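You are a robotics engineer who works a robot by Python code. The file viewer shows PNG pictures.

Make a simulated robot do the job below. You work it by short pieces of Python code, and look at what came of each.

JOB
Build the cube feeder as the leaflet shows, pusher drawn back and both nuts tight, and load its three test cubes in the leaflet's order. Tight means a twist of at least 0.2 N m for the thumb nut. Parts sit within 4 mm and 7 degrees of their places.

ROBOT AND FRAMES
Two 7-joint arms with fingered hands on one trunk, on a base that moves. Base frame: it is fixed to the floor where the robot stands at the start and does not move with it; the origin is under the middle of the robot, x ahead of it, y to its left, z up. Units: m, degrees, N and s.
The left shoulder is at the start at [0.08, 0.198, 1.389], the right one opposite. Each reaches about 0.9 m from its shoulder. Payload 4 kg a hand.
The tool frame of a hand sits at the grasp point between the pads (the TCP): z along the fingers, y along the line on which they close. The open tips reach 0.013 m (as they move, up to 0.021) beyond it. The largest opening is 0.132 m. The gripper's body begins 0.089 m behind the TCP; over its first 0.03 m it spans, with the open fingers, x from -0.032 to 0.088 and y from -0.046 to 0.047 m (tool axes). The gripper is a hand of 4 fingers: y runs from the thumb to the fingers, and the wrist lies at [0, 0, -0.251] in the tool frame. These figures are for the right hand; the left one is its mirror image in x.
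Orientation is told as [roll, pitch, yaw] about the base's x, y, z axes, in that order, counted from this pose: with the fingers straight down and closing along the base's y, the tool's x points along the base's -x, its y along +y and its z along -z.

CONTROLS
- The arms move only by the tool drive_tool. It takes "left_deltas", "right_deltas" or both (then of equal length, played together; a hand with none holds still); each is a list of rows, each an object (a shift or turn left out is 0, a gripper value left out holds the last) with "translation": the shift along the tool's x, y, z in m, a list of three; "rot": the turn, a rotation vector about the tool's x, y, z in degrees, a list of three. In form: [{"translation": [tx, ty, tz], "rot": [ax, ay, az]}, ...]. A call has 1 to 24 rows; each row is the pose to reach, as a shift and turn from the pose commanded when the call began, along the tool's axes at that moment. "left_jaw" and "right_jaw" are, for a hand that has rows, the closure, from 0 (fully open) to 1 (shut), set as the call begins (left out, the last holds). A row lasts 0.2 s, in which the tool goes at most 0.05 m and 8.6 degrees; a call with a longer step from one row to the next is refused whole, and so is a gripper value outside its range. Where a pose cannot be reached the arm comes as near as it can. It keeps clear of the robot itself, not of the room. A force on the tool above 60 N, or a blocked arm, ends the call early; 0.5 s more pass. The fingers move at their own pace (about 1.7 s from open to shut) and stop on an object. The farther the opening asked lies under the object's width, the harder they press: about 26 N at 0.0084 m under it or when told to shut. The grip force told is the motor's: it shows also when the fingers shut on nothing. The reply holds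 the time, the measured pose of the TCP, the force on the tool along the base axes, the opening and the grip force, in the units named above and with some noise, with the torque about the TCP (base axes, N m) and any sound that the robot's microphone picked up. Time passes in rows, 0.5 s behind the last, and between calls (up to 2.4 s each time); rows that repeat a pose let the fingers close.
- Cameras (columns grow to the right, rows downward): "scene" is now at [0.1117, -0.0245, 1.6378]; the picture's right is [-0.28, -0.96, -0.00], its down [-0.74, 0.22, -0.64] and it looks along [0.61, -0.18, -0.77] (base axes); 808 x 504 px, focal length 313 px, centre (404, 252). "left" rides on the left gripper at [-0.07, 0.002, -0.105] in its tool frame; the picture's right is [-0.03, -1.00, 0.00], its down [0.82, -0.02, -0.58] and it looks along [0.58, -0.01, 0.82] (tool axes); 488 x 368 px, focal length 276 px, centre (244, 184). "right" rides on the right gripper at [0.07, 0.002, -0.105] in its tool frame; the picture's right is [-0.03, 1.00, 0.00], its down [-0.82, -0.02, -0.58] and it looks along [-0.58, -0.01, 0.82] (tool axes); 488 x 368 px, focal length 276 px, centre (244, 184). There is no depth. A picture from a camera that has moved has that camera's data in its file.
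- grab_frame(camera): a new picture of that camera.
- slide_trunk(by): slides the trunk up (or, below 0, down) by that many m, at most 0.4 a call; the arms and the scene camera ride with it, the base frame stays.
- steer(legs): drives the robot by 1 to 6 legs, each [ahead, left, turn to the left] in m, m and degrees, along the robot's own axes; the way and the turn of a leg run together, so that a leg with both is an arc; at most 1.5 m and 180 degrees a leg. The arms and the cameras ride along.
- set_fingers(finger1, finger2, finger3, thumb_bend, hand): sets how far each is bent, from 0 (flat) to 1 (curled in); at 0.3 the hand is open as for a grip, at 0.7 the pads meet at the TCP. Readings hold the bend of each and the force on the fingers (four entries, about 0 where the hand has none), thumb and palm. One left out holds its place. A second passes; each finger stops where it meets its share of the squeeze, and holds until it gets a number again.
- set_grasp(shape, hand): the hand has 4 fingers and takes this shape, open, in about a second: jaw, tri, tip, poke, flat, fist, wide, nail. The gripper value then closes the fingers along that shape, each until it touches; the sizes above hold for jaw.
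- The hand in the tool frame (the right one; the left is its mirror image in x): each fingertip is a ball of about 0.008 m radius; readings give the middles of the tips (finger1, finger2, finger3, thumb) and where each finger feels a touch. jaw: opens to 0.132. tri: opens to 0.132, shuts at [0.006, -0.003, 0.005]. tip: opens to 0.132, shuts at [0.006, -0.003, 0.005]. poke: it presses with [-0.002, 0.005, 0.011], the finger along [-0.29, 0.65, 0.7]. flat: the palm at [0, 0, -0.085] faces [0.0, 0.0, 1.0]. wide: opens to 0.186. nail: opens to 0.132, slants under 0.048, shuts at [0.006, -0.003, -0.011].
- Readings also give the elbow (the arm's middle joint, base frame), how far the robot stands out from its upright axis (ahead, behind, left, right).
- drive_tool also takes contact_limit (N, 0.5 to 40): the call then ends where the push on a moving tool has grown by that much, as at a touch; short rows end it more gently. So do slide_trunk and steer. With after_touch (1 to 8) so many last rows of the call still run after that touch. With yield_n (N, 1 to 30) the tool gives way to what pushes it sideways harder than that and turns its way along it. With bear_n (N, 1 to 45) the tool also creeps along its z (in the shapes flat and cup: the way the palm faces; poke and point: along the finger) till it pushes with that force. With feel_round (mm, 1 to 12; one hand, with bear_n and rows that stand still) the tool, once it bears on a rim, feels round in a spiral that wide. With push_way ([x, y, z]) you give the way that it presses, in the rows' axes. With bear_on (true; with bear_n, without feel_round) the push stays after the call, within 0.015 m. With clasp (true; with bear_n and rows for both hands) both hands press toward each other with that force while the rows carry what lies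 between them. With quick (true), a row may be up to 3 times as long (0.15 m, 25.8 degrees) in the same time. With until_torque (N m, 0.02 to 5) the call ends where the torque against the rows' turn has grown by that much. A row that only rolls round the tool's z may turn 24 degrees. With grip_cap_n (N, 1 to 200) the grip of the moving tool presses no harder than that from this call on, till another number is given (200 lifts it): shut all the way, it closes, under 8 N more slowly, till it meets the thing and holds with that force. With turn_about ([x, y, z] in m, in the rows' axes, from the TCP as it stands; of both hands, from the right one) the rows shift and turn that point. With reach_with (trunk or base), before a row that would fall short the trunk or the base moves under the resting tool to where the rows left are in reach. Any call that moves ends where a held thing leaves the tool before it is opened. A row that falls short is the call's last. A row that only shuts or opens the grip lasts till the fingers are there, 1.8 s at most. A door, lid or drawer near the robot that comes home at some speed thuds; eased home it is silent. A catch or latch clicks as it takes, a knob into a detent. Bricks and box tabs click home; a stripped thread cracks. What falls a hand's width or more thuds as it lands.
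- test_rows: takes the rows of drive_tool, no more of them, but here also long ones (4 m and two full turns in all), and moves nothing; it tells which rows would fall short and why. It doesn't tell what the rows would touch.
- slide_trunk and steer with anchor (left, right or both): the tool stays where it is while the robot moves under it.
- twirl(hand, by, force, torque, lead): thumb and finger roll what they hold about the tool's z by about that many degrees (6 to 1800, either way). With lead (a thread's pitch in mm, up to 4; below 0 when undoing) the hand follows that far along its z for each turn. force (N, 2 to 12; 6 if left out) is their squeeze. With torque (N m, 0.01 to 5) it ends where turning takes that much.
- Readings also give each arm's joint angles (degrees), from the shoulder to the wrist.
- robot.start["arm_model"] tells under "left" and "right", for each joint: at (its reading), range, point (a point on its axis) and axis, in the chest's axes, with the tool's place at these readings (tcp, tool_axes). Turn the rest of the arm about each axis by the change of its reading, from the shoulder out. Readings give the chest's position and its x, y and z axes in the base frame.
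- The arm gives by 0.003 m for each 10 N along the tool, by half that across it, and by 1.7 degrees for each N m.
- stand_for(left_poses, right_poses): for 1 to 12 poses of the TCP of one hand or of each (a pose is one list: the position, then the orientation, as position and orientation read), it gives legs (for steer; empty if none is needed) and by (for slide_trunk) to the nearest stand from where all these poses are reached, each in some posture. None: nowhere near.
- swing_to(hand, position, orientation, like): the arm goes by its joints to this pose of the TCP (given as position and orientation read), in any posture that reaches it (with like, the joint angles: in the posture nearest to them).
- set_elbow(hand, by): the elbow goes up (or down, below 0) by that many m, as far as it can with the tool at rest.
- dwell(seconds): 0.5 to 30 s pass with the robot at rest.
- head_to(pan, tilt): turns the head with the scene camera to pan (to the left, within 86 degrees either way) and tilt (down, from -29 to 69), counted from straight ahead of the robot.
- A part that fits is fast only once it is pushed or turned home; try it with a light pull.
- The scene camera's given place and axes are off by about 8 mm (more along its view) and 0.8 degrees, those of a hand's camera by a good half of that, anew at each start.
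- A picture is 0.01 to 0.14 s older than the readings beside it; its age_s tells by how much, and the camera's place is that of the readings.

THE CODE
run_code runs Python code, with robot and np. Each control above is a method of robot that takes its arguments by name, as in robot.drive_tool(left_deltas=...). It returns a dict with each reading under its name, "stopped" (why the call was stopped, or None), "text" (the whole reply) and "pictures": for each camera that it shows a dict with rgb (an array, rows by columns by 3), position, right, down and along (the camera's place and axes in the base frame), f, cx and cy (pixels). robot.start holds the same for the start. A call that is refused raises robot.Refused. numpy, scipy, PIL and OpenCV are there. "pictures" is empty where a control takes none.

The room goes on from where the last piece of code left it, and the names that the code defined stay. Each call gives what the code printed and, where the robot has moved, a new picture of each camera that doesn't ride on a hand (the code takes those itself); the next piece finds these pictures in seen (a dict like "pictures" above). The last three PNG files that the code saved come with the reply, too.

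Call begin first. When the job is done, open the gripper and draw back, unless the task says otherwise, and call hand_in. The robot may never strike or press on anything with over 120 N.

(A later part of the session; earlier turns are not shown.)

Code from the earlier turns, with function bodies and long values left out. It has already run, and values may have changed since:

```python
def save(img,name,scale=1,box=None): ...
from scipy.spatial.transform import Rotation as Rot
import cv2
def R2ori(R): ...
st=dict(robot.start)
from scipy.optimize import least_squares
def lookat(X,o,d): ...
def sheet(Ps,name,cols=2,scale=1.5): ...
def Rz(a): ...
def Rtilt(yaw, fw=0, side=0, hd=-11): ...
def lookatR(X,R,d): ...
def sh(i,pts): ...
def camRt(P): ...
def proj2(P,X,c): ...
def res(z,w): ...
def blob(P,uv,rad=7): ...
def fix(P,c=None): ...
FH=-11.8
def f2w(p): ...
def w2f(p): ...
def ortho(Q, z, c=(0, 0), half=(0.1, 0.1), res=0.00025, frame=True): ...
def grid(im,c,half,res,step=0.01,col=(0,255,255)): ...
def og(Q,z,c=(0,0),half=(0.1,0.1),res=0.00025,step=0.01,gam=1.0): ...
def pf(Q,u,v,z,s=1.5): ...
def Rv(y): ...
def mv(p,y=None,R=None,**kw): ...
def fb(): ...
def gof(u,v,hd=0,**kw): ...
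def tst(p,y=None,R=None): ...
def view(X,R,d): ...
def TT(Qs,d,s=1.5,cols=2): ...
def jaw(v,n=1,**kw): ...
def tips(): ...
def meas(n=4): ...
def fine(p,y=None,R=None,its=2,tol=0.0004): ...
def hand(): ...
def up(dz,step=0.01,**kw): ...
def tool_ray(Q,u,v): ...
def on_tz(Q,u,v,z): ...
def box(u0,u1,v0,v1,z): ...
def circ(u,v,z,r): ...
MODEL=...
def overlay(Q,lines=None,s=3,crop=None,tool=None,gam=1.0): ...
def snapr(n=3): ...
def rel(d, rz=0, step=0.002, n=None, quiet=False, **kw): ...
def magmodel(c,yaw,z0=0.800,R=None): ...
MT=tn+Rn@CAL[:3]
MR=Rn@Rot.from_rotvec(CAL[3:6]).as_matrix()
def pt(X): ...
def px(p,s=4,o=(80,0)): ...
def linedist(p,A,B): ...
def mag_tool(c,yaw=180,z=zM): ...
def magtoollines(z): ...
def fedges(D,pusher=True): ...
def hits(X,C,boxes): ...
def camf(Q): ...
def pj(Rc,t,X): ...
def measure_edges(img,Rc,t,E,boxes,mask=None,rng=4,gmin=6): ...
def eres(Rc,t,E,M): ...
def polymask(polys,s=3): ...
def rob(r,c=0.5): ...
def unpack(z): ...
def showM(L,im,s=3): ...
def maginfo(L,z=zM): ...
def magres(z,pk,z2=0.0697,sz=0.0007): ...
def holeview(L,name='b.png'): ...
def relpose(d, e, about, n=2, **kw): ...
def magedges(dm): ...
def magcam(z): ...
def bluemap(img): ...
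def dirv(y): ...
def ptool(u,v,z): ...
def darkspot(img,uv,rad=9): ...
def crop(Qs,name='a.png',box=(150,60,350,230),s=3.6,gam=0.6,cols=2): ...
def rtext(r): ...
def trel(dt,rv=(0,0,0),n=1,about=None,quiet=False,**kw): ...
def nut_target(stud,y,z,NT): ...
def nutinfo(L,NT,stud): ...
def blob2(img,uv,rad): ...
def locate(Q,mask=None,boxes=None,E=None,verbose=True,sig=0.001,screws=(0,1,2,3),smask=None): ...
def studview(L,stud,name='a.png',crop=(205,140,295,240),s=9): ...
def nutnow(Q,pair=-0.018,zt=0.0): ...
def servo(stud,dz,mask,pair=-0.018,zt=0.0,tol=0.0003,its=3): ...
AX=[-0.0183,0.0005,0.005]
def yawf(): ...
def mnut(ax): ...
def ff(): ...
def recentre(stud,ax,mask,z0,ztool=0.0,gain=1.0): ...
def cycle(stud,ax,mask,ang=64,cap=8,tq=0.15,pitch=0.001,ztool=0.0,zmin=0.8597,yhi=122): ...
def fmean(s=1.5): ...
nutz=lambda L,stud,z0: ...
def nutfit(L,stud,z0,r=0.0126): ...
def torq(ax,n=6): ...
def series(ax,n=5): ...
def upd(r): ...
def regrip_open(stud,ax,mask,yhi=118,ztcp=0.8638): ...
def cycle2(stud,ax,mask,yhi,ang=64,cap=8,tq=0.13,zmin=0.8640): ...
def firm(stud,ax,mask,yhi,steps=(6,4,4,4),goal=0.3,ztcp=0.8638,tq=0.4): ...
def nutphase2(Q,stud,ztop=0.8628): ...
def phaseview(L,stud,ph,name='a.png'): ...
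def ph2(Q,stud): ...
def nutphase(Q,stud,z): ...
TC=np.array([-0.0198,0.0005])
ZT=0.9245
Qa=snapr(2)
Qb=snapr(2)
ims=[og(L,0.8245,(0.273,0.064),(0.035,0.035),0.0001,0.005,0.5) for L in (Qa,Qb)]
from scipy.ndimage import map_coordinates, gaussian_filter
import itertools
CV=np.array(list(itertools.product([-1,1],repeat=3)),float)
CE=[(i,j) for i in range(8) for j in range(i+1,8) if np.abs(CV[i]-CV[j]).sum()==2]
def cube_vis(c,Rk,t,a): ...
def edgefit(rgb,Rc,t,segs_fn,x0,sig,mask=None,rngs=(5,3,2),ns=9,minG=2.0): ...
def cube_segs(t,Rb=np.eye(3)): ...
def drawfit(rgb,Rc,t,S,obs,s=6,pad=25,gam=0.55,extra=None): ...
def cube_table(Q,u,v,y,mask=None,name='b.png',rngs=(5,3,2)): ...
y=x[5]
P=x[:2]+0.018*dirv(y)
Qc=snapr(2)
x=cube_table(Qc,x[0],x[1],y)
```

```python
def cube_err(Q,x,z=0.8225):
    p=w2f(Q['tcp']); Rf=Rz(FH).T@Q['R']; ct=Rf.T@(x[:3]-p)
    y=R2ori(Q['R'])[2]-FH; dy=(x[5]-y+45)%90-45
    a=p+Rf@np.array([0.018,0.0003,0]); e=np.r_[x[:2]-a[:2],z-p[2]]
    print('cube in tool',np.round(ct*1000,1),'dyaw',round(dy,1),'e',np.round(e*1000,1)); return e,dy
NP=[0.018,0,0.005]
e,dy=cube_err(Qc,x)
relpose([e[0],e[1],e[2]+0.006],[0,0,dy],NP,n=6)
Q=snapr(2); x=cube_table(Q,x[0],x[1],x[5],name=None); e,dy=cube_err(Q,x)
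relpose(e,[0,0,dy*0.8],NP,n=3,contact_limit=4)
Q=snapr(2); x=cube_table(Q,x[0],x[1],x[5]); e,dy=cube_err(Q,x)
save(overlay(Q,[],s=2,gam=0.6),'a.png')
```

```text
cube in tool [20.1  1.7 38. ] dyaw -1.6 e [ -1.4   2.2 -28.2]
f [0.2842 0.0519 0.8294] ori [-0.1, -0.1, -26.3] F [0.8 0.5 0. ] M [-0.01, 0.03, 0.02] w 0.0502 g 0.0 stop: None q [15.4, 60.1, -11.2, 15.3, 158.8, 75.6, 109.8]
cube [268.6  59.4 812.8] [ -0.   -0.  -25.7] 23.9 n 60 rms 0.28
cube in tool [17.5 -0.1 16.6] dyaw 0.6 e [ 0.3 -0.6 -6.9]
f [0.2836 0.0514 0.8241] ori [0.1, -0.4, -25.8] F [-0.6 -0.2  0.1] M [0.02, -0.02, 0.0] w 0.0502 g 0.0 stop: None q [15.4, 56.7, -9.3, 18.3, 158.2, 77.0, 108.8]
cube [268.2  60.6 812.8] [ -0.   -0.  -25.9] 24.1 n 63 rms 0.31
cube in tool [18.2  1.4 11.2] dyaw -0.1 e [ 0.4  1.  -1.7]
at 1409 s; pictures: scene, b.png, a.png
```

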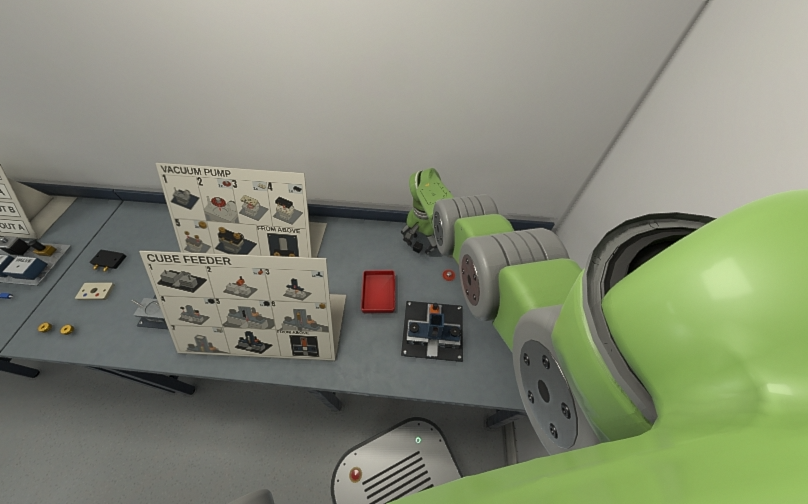

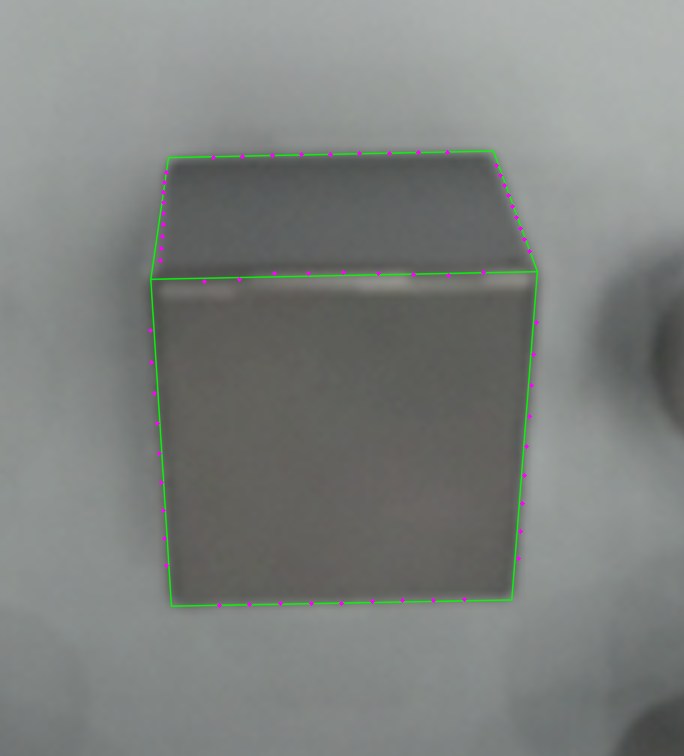

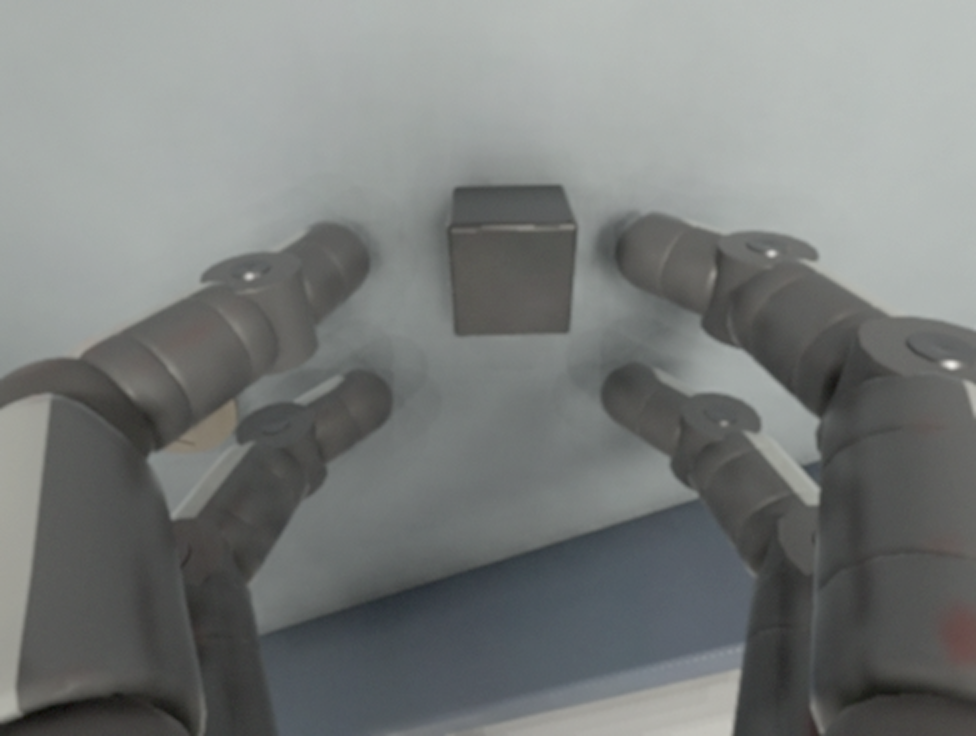

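```python
def cube_tool(rgb,x0,sig=(0.004,0.004,0.001,0.5,0.5,5,0.0001),mask=None,name='b.png',rngs=(5,3,2)):
    fn=cube_segs(MT); x0=np.array(x0,float); x0[6]=0.024
    x,obs,e=edgefit(rgb,MR,MT,fn,x0,list(sig),mask,rngs)
    print('cube/tool',np.round(x[:3]*1000,1),np.round(x[3:6],1),round(x[6]*1000,1),'n',len(obs),'rms',round(e,2))
    if name: save(drawfit(rgb,MR,MT,fn(x,None),obs),name)
    return x
xt=cube_tool(Q['rgb'],[0.018,0.003,0.0112,0,0,0,0.024],name=None)
hand()
trel([xt[0]-0.018,xt[1]+0.0005,xt[2]-0.0100],[0,0,xt[5]*0.7],n=2,about=NP)
jaw(0.72)
Q=snapr(1); xt=cube_tool(Q['rgb'],[0.018,0.0,0.010,0,0,0,0.024]); hand()
save(overlay(Q,[],s=2,gam=0.6),'a.png')
```

```text
cube/tool [17.   2.8 11.4] [0.2 0.  0.2] 24.0 n 63 rms 0.31
w 0.0502 g 0.1 ff [0.0, 0.1, 0.0, 0.0, 0.0, 0.0] tips [[18.3, 32.8, 5.7], [-18.4, 32.6, 5.9], [-17.3, -33.1, 5.4], [19.6, -33.1, 5.3]] touch [None, [-0.0182, 0.0128, 0.004], [-0.0182, -0.0123, 0.0045], None]
!! right hand out of reach, approached as far as the arm can row 1 (row 1: the arm is stretched; short by 0.004 m and 0.0 degrees)
f [0.2838 0.0514 0.8242] ori [0.1, -0.4, -25.8] F [ 0.2  0.7 -0.6] M [0.0, -0.01, 0.0] w 0.0502 g 0.1 stop: None q [15.4, 56.7, -9.3, 18.3, 158.2, 77.0, 108.8]
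cube/tool [16.9 -1.8 11.2] [ 0.2  0.1 -2.5] 23.9 n 63 rms 0.32
w 0.0369 g 0.1 ff [0.1, 0.1, 0.0, 0.0, 0.0, 0.1] tips [[17.9, 25.7, 5.3], [-18.2, 26.6, 4.6], [-17.5, -26.5, 4.7], [18.6, -26.2, 5.2]] touch [None, [-0.0182, 0.0128, 0.004], [-0.0182, -0.0123, 0.0045], None]
at 1411 s; pictures: scene, b.png, a.png
```

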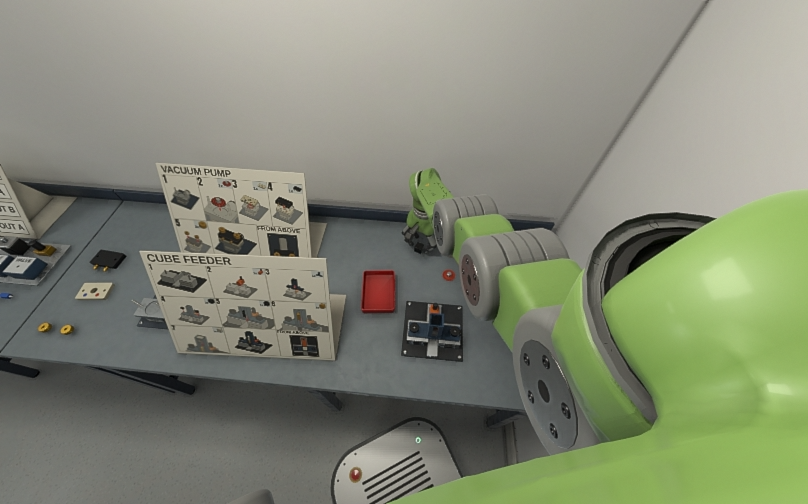

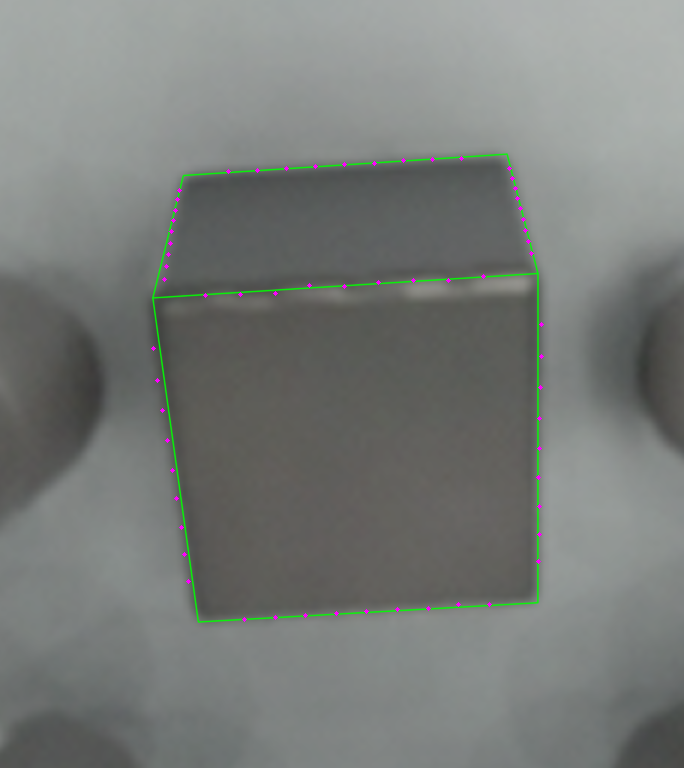

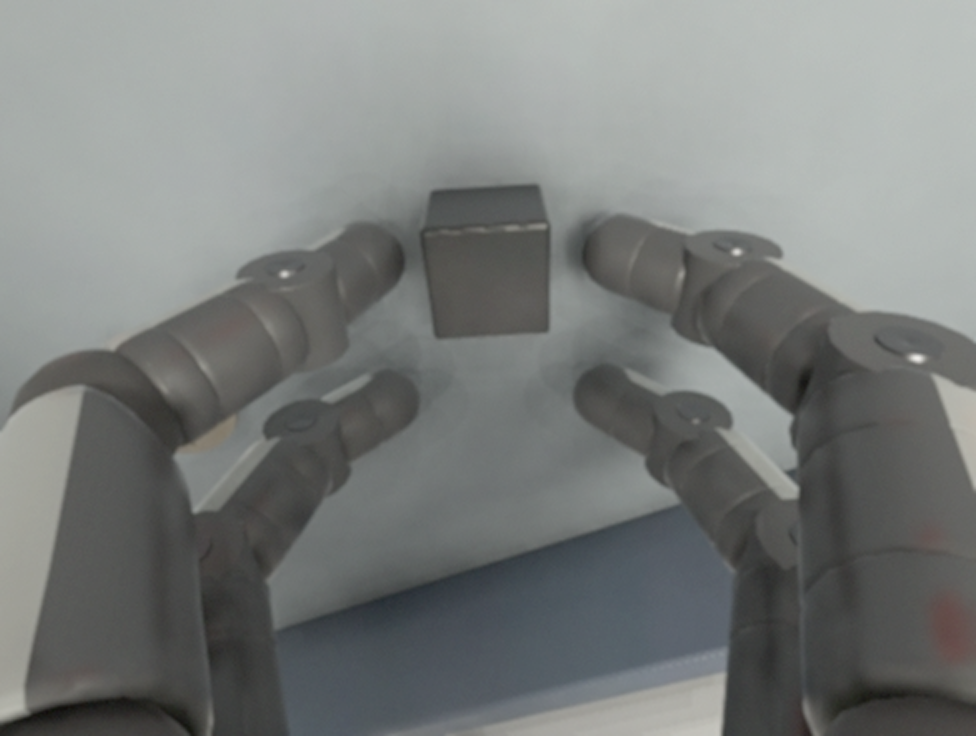

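```python
jaw(0.62); up(0.03,0.008)
print(st['left_position'],w2f(st['left_position']),st['chest position'])
r=upd(robot.slide_trunk(by=-0.04,anchor='right')); fb(); print(st['chest position'],st['left_position'])
mv([0.2838,0.0525,0.845],-25.8,step=0.005)
Q=snapr(1); xt=cube_tool(Q['rgb'],[0.018,0.0,st['right_position'][2]-0.8128,0,0,0,0.024],rngs=(9,4,2))
```

```text
f [0.2829 0.0508 0.8553] ori [0.2, -0.4, -25.8] F [ 0.1 -0.1 -0.2] M [-0.03, 0.01, 0.02] w 0.05 g 0.1 stop: None q [15.5, 42.7, 1.7, 35.4, 151.3, 95.0, 101.8]
[0.0799, 0.54, 0.9661] [-0.69442017  0.60925551  0.9661    ] [0.2316, -0.0712, 1.4142]
f [0.2824 0.0508 0.8554] ori [0.1, -0.4, -25.8] F [-1.4  0.2  0. ] M [-0.02, 0.02, 0.0] w 0.05 g 0.0 stop: None q [15.5, 38.1, 6.2, 44.7, 145.6, 107.5, 96.1]
[0.2332, -0.0721, 1.3762] [0.0809, 0.5385, 0.927]
f [0.2839 0.0513 0.8455] ori [0.1, 0.2, -25.7] F [-0.2  0.1  0.4] M [-0.01, 0.01, -0.01] w 0.05 g 0.0 stop: None q [15.5, 41.0, 3.6, 41.3, 147.7, 103.8, 97.9]
cube/tool [17.2 -3.3 32. ] [ 0.1 -0.1 -2.4] 24.0 n 57 rms 0.23
at 1416 s; pictures: scene, b.png
```

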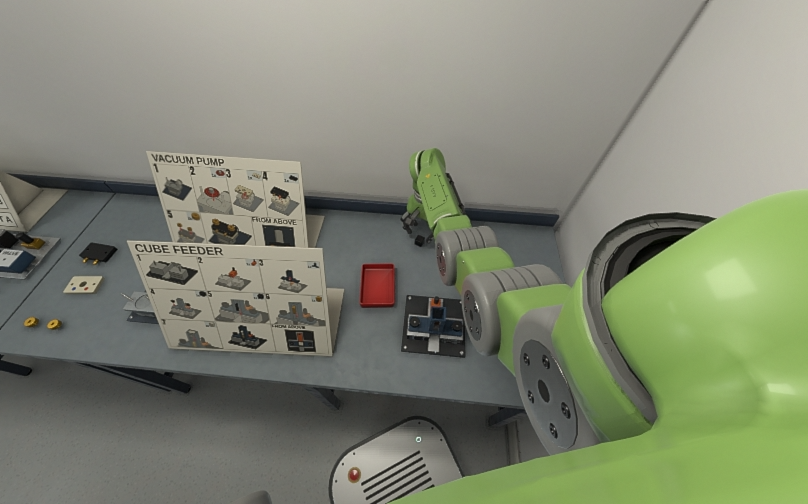

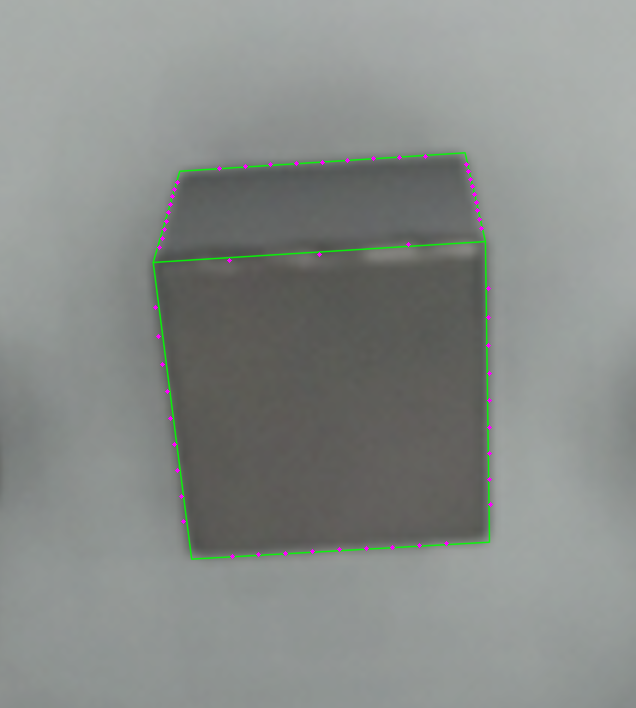

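```python
def centre(xt,zt,gain=1.0,n=2,**kw):
    d=np.array([xt[0]-0.0183,xt[1]+0.0007,0])*gain; d[2]=xt[2]-zt
    trel(d,[0,0,xt[5]*gain],n=n,about=NP,**kw)
    Q=snapr(1); x0=[0.018,-0.0007,zt,0,0,0,0.024]
    return Q,cube_tool(Q['rgb'],x0,rngs=(7,3,2))
Q,xt=centre(xt,0.018,n=4)
Q,xt=centre(xt,0.0100,gain=0.8,n=3,contact_limit=4)
save(overlay(Q,[],s=2,gam=0.6),'a.png')
```

```text
f [0.2857 0.0499 0.8297] ori [0.0, 0.0, -23.4] F [ 0.2 -0.3 -0.7] M [0.02, -0.02, 0.0] w 0.05 g 0.1 stop: None q [15.6, 43.2, 1.0, 38.2, 149.7, 99.1, 97.4]
cube/tool [18.6 -1.3 17.8] [0.3 0.3 0.2] 24.0 n 59 rms 0.34
f [0.2844 0.0496 0.8228] ori [-0.1, 0.0, -23.4] F [-0.5 -0.1  0.7] M [0.03, -0.01, 0.01] w 0.05 g 0.0 stop: None q [15.6, 44.4, -0.4, 36.5, 150.7, 96.7, 98.5]
cube/tool [18.6 -1.2 10.1] [0.3 0.2 0.3] 24.0 n 63 rms 0.39
at 1419 s; pictures: scene, b.png, a.png
```

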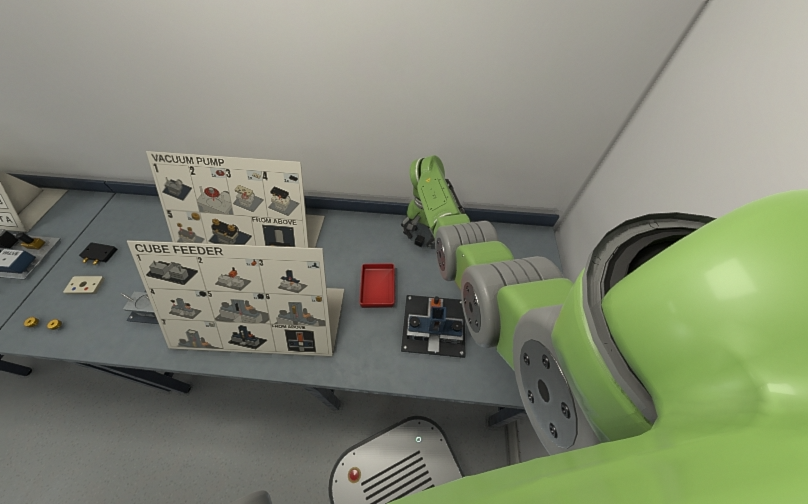

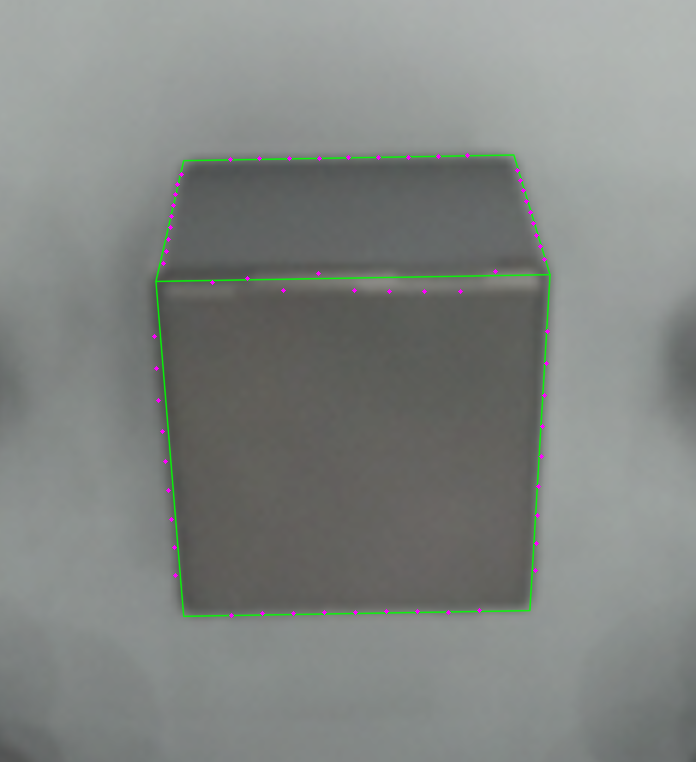

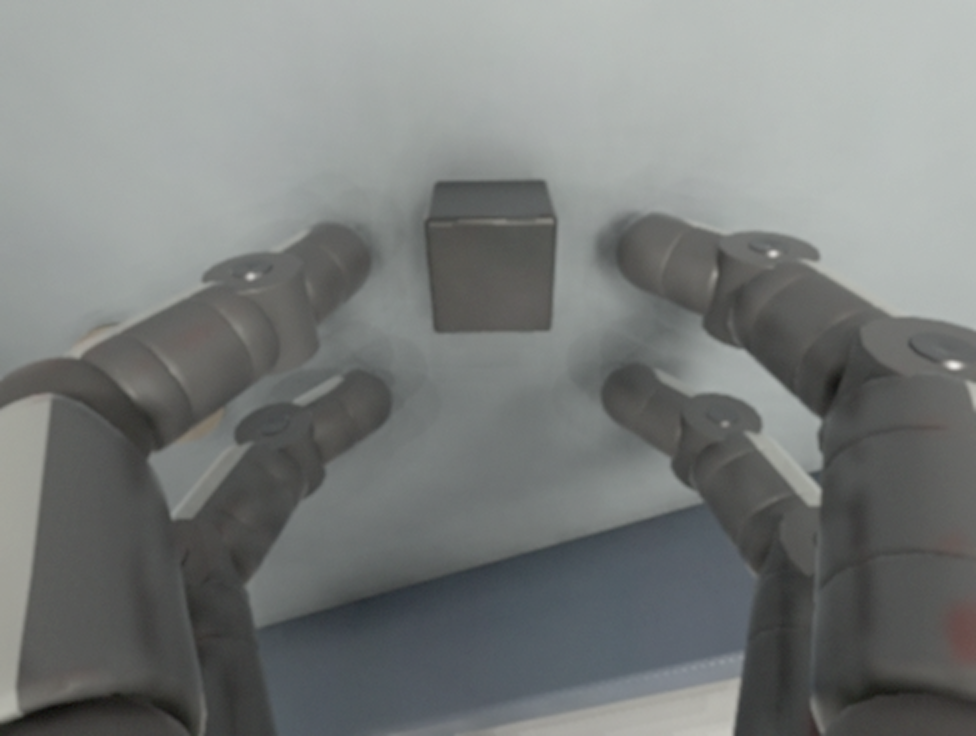

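```python
jaw(1.0,n=1,grip_cap_n=6); jaw(1.0,n=3); hand(); fb()
Q0=snapr(1)
up(0.012,0.003); hand()
Q=snapr(1)
sheet([Q0,Q],'a.png')
MN=np.zeros((368,488),bool)
xt=cube_tool(Q['rgb'],xt,sig=(0.003,0.003,0.002,3,8,5,0.0001))
```

```text
w 0.0133 g 6.1 ff [5.8, 0.1, 0.0, 0.1, 5.9, 0.0] tips [[17.8, 18.0, 5.0], [-18.0, 4.2, 5.1], [-17.4, -8.0, 5.1], [19.0, -18.2, 5.0]] touch [[0.0178, 0.0132, 0.0043], None, None, [0.0179, -0.0125, 0.0054]]
f [0.2842 0.0497 0.8226] ori [-0.1, 0.0, -23.4] F [ 0.6 -0.6 -0.7] M [0.0, 0.0, -0.01] w 0.0133 g 6.1 stop: None q [15.6, 44.4, -0.3, 36.6, 150.7, 96.7, 98.5]
f [0.2846 0.0492 0.8337] ori [0.0, 0.0, -23.4] F [0.3 0.3 0.6] M [0.0, -0.02, 0.01] w 0.0132 g 6.6 stop: None q [15.7, 42.2, 2.0, 39.4, 149.0, 100.6, 96.7]
w 0.0132 g 6.6 ff [5.9, 0.0, 0.1, 0.1, 5.9, 0.1] tips [[17.8, 18.0, 5.0], [-18.0, 4.2, 5.1], [-17.4, -8.0, 5.1], [19.0, -18.2, 5.0]] touch [[0.0189, 0.0124, 0.0055], None, None, [0.018, -0.0131, 0.0055]]
cube/tool [18.  -0.6 10.8] [1.3 2.6 0.3] 24.0 n 61 rms 0.35
at 1424 s; pictures: scene, a.png, b.png
```

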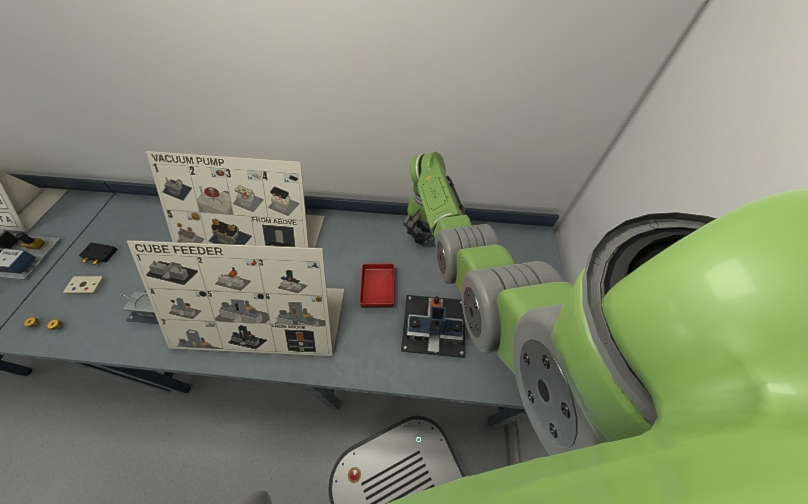

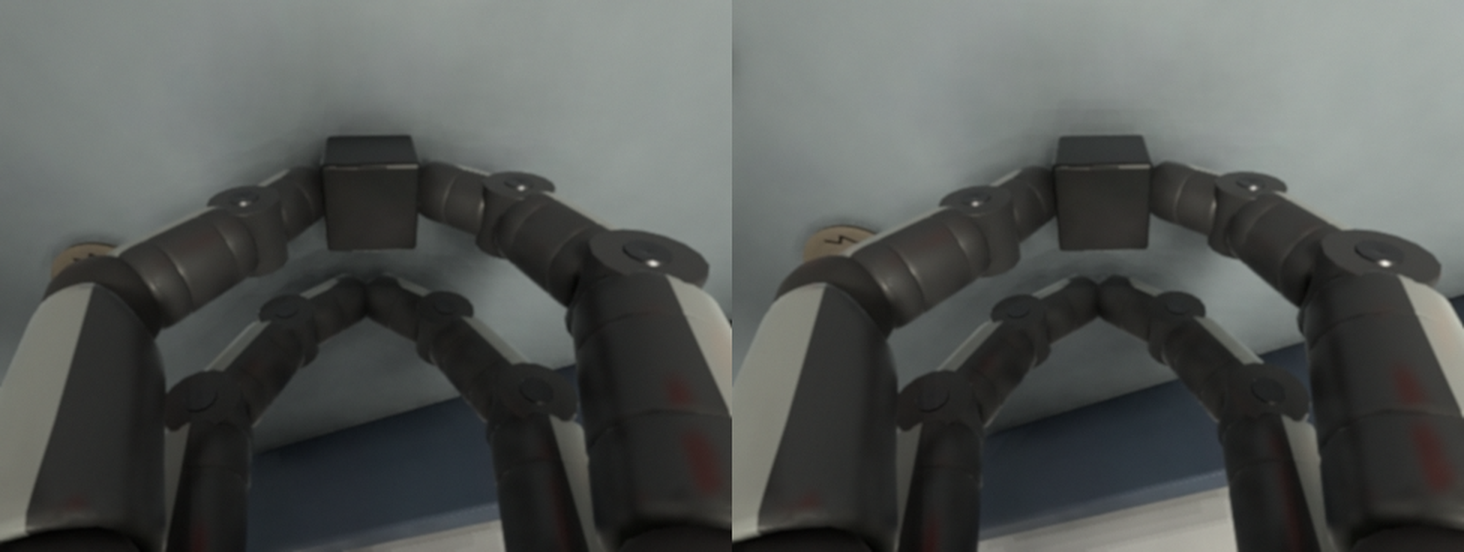

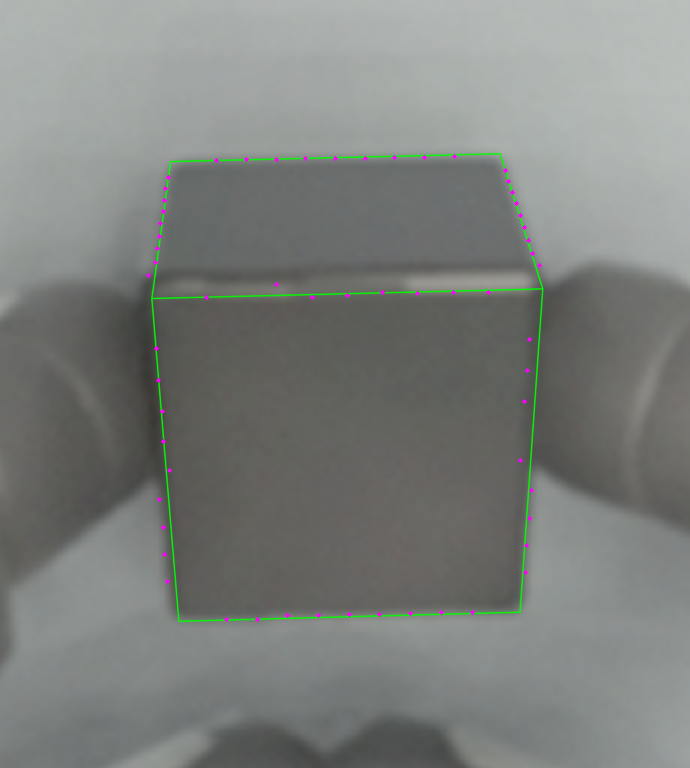

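```python
XT=np.array([0.0186,-0.0006,0.0102,0.3,0.3,0.3,0.024]); Qhold=Q
up(0.03,0.01)
mv([0.14,0.02,0.985],0,step=0.02)
gof(-0.55,0.04,30); fb()
mv([TC[0]+0.0186,TC[1]+0.0006,0.975],0,step=0.01)
Q=snapr(2); hand()
save(overlay(Q,MODEL+[box(TC[0]-0.01325,TC[0]+0.01325,TC[1]-0.01325,TC[1]+0.01325,ZT)],s=3,gam=0.6),'a.png')
```

```text
f [0.2856 0.0502 0.8653] ori [0.0, 0.0, -23.4] F [-0.3  0.  -0.6] M [-0.03, 0.01, 0.0] w 0.0132 g 6.4 stop: None q [15.7, 38.4, 7.3, 44.4, 144.8, 109.6, 92.5]
f [0.1398 0.0205 0.9834] ori [0.2, 0.3, -0.1] F [ 0.2 -0.1  0.4] M [0.0, 0.03, 0.0] w 0.0132 g 6.2 stop: None q [14.7, -11.8, 60.7, 66.3, 114.6, 154.6, 39.9]
base [0.1054, -0.0506, 18.4] None [0.1029, -0.0475, 1.3873]
base f [-0.549  0.036  0.   ]
f [0.0092 0.0167 0.9869] ori [0.2, 0.0, -0.1] F [-0.3  0.3 -0.2] M [0.0, 0.0, 0.0] w 0.0132 g 6.2 stop: None q [14.8, -11.9, 60.8, 66.3, 114.5, 154.7, 39.8]
f [ 1.100e-03 -5.000e-04  9.719e-01] ori [0.3, 0.2, -0.2] F [ 0.1 -0.5 -1. ] M [0.01, 0.02, -0.04] w 0.0132 g 6.0 stop: None q [16.6, -15.5, 60.1, 69.1, 118.1, 150.6, 41.5]
w 0.0132 g 5.9 ff [5.9, 0.0, 0.0, 0.1, 5.9, 0.0] tips [[17.8, 18.0, 5.0], [-18.0, 4.2, 5.1], [-17.4, -8.0, 5.1], [19.0, -18.2, 5.0]] touch [[0.0184, 0.0114, 0.0048], None, None, [0.0176, -0.0134, 0.0046]]
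at 1432 s; pictures: scene, a.png
```

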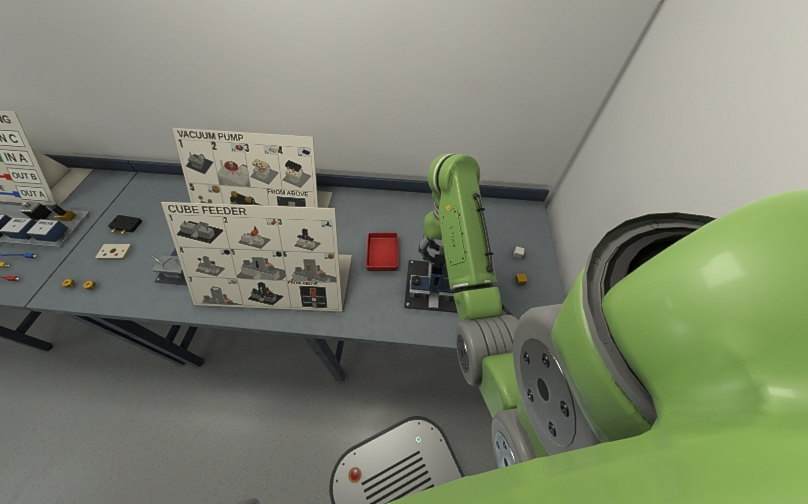

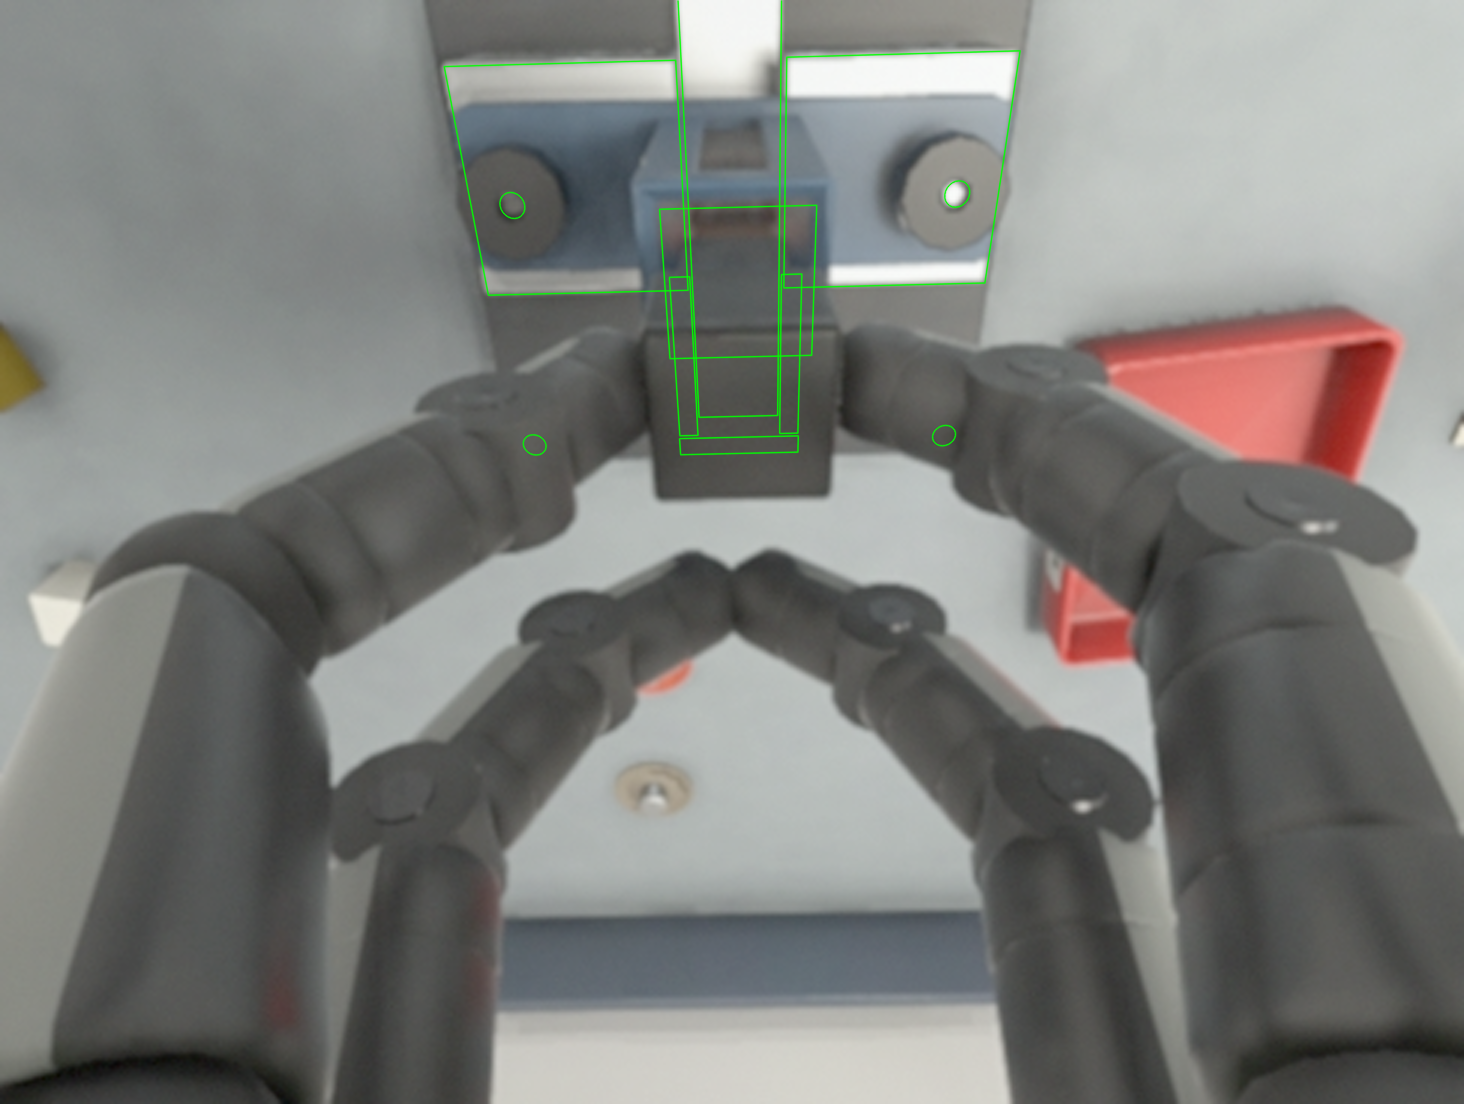

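```python
MC=polymask([[(0,1104),(0,560),(400,370),(590,305),(640,255),(840,255),(880,305),(1120,330),(1464,480),(1464,1104)]])
def sq(h,z): return box(TC[0]-h,TC[0]+h,TC[1]-h,TC[1]+h,z)
def cube_f(L,XT):
    Rf=Rz(FH).T@L['R']; Rk=Rf@Rot.from_euler('xyz',XT[3:6],degrees=True).as_matrix(); c=w2f(L['tcp'])+Rf@XT[:3]
    b=c+Rk@np.array([0,0,0.012]); yaw=np.degrees(np.arctan2(-Rk[0,1],Rk[1,1])); yaw=(yaw+45)%90-45
    tilt=np.degrees(-Rk[:2,2]); return b,yaw,tilt,c,Rk
def tube_state(XT,name='a.png',n=1):
    Q=snapr(n); L=locate(Q,MC); b,yaw,tilt,c,Rk=cube_f(L,XT)
    print('bottom-mouth',np.round((b-np.r_[TC,ZT])*1000,1),'yaw',round(yaw,1),'tilt',np.round(tilt,1),'| by readings',np.round((cube_f(Q,XT)[0]-np.r_[TC,ZT])*1000,1))
    V=c+(CV*0.012)@Rk.T; lines=[sq(0.01325,ZT),sq(0.017,ZT)]+[[V[i],V[j]] for i,j,nv in cube_vis(c,Rk,w2f(L['position']),0.024)]
    if name:
        a=showM(L,overlay(L,lines,s=6,gam=0.55),6)[0:190*6,185*6:305*6]; b2=overlay(L,[],s=6,gam=0.55)[0:190*6,185*6:305*6]
        save(np.hstack([a,b2]),name)
    return L,b,yaw,tilt
CB=[0.0186,-0.0006,0.0222]
L,b,yaw,tilt=tube_state(XT,'b.png')
e=np.r_[TC,ZT+0.008]-b
relpose(e,[0,0,-yaw],CB,n=6)
L,b,yaw,tilt=tube_state(XT)
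```

```text
located: n 81 screws [] shift [-0.01  0.16  0.61  0.03 -0.03  0.06]
bottom-mouth [ 1.8  0.1 26.2] yaw -0.4 tilt [0.5 0.1] | by readings [ 2.1 -1.3 25.6]
f [-1.00e-03  2.00e-04  9.54e-01] ori [0.2, 0.2, 0.3] F [-0.1 -0.3 -0.5] M [0.0, -0.03, -0.01] w 0.0132 g 5.8 stop: None q [16.5, -14.7, 55.5, 71.2, 121.1, 146.8, 44.1]
located: n 63 screws [] shift [-0.05  0.45 -0.14 -0.02  0.01  0.05]
bottom-mouth [-0.4 -0.7  7.4] yaw 0.2 tilt [0.6 0.1] | by readings [-0.  -1.1  7.2]
at 1435 s; pictures: scene, b.png, a.png
```

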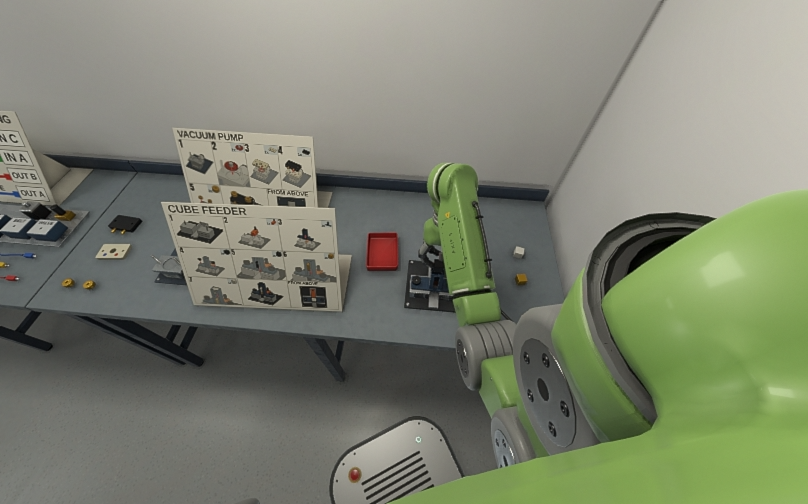

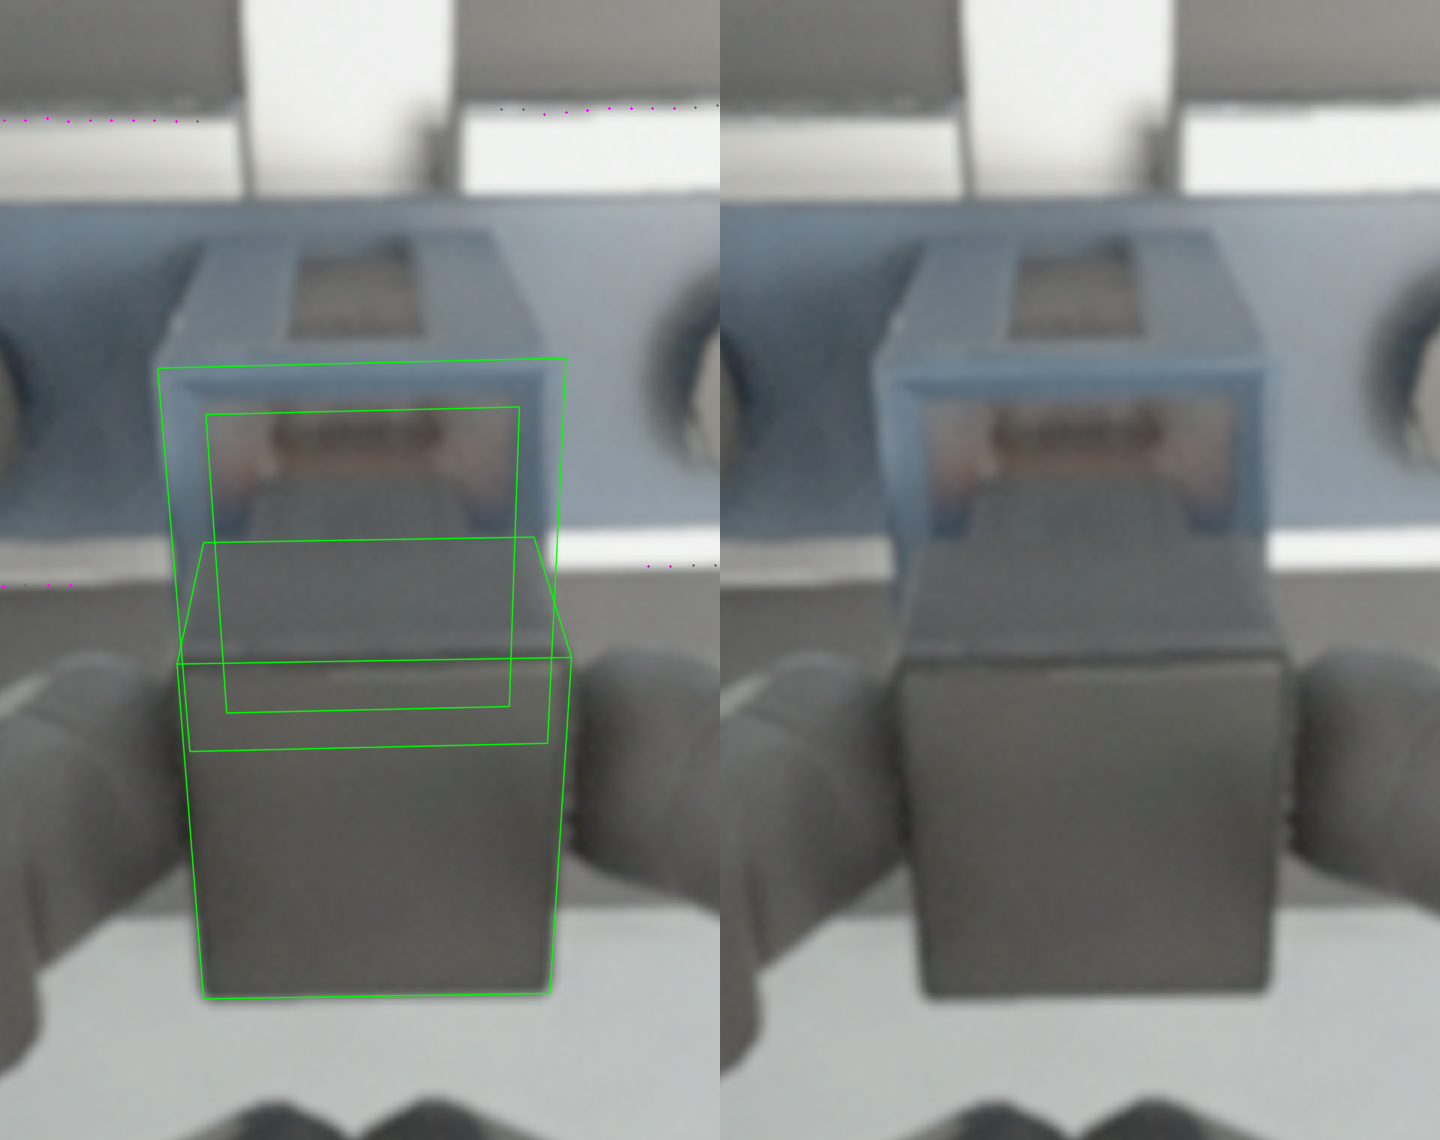

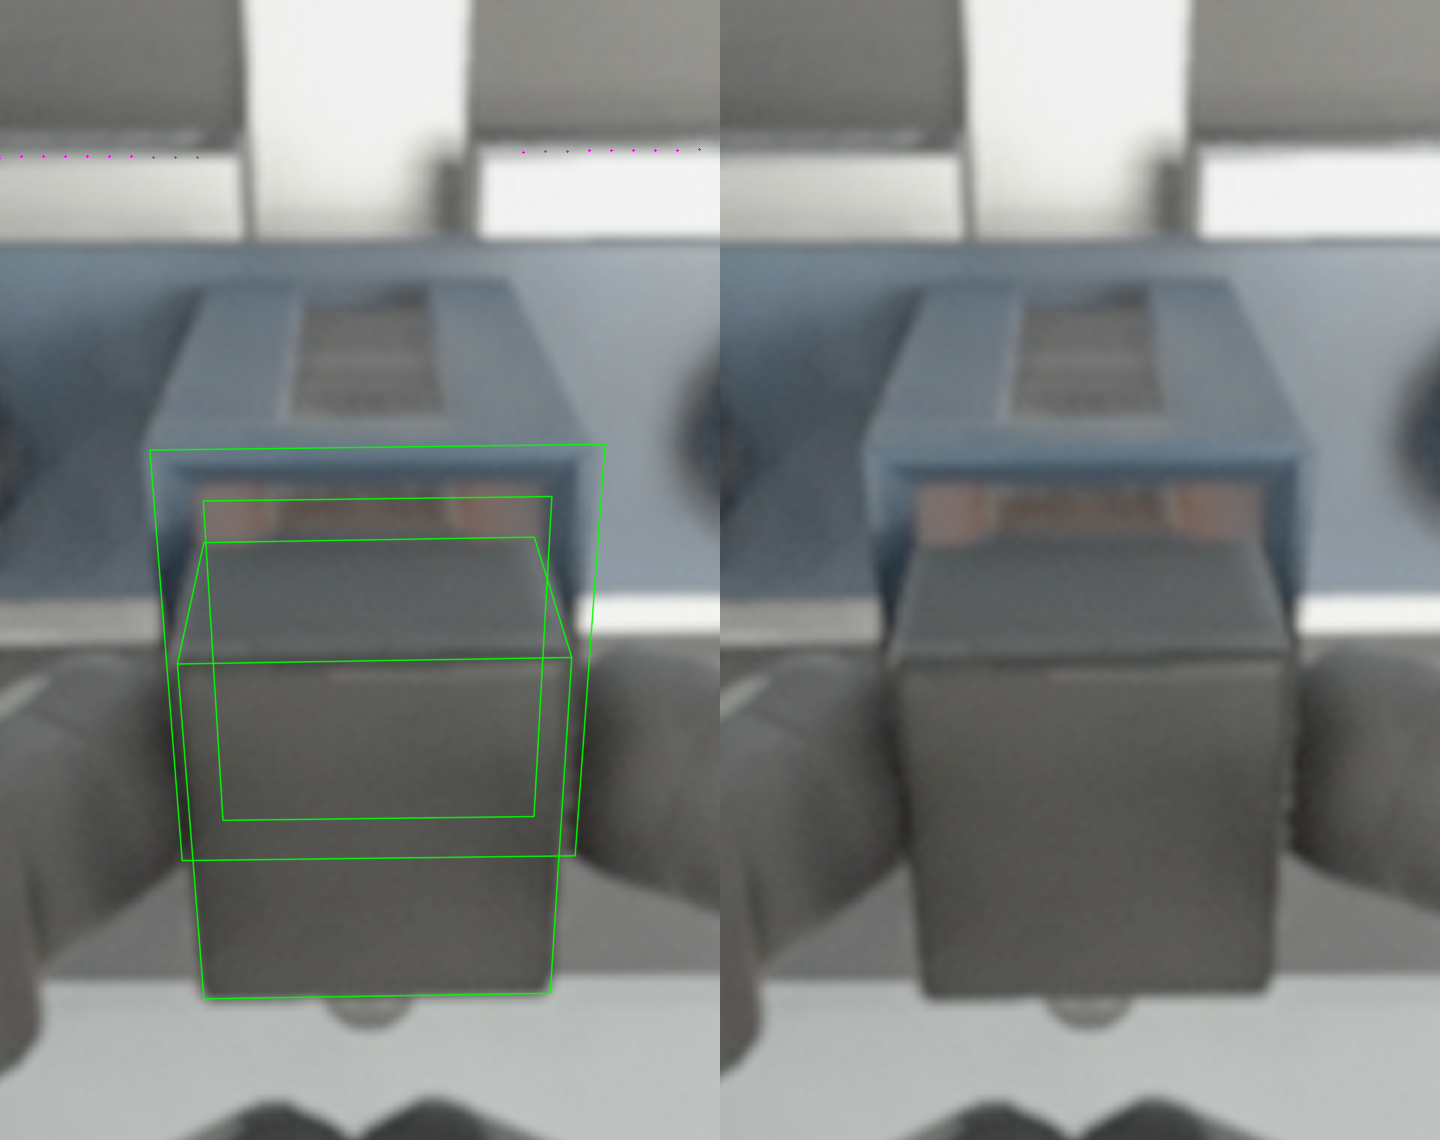

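```python
TC=np.array([-0.0199,0.0002])
f0=fmean(1.0)
r=rel([0.0002,0.0002,-0.0125],step=0.001,contact_limit=2)
print(f0,fmean(1.0)); hand()
L,b,yaw,tilt=tube_state(XT)
```

```text
f [-0.0014  0.0016  0.9412] ori [0.2, 0.2, 0.3] F [ 0.5  0.  -0.7] M [0.02, -0.01, 0.01] w 0.0132 g 5.6 stop: None q [16.4, -13.8, 52.4, 72.2, 123.3, 144.0, 46.3]
[-0.02  0.19 -0.47] [ 0.08 -0.16  0.09]
w 0.0131 g 5.9 ff [6.4, 0.0, 0.1, 0.0, 6.4, 0.0] tips [[18.8, 16.2, 5.0], [-18.0, 4.2, 5.1], [-17.4, -8.0, 5.1], [18.3, -19.2, 4.6]] touch [[0.0177, 0.0123, 0.0041], None, None, [0.0178, -0.0128, 0.0054]]
located: n 56 screws [] shift [-0.89  0.75  0.77  0.02  0.09  0.16]
bottom-mouth [-0.2 -0.1 -5.3] yaw 0.3 tilt [0.7 0.1] | by readings [-0.5  0.5 -5.6]
at 1441 s; pictures: scene, a.png
```

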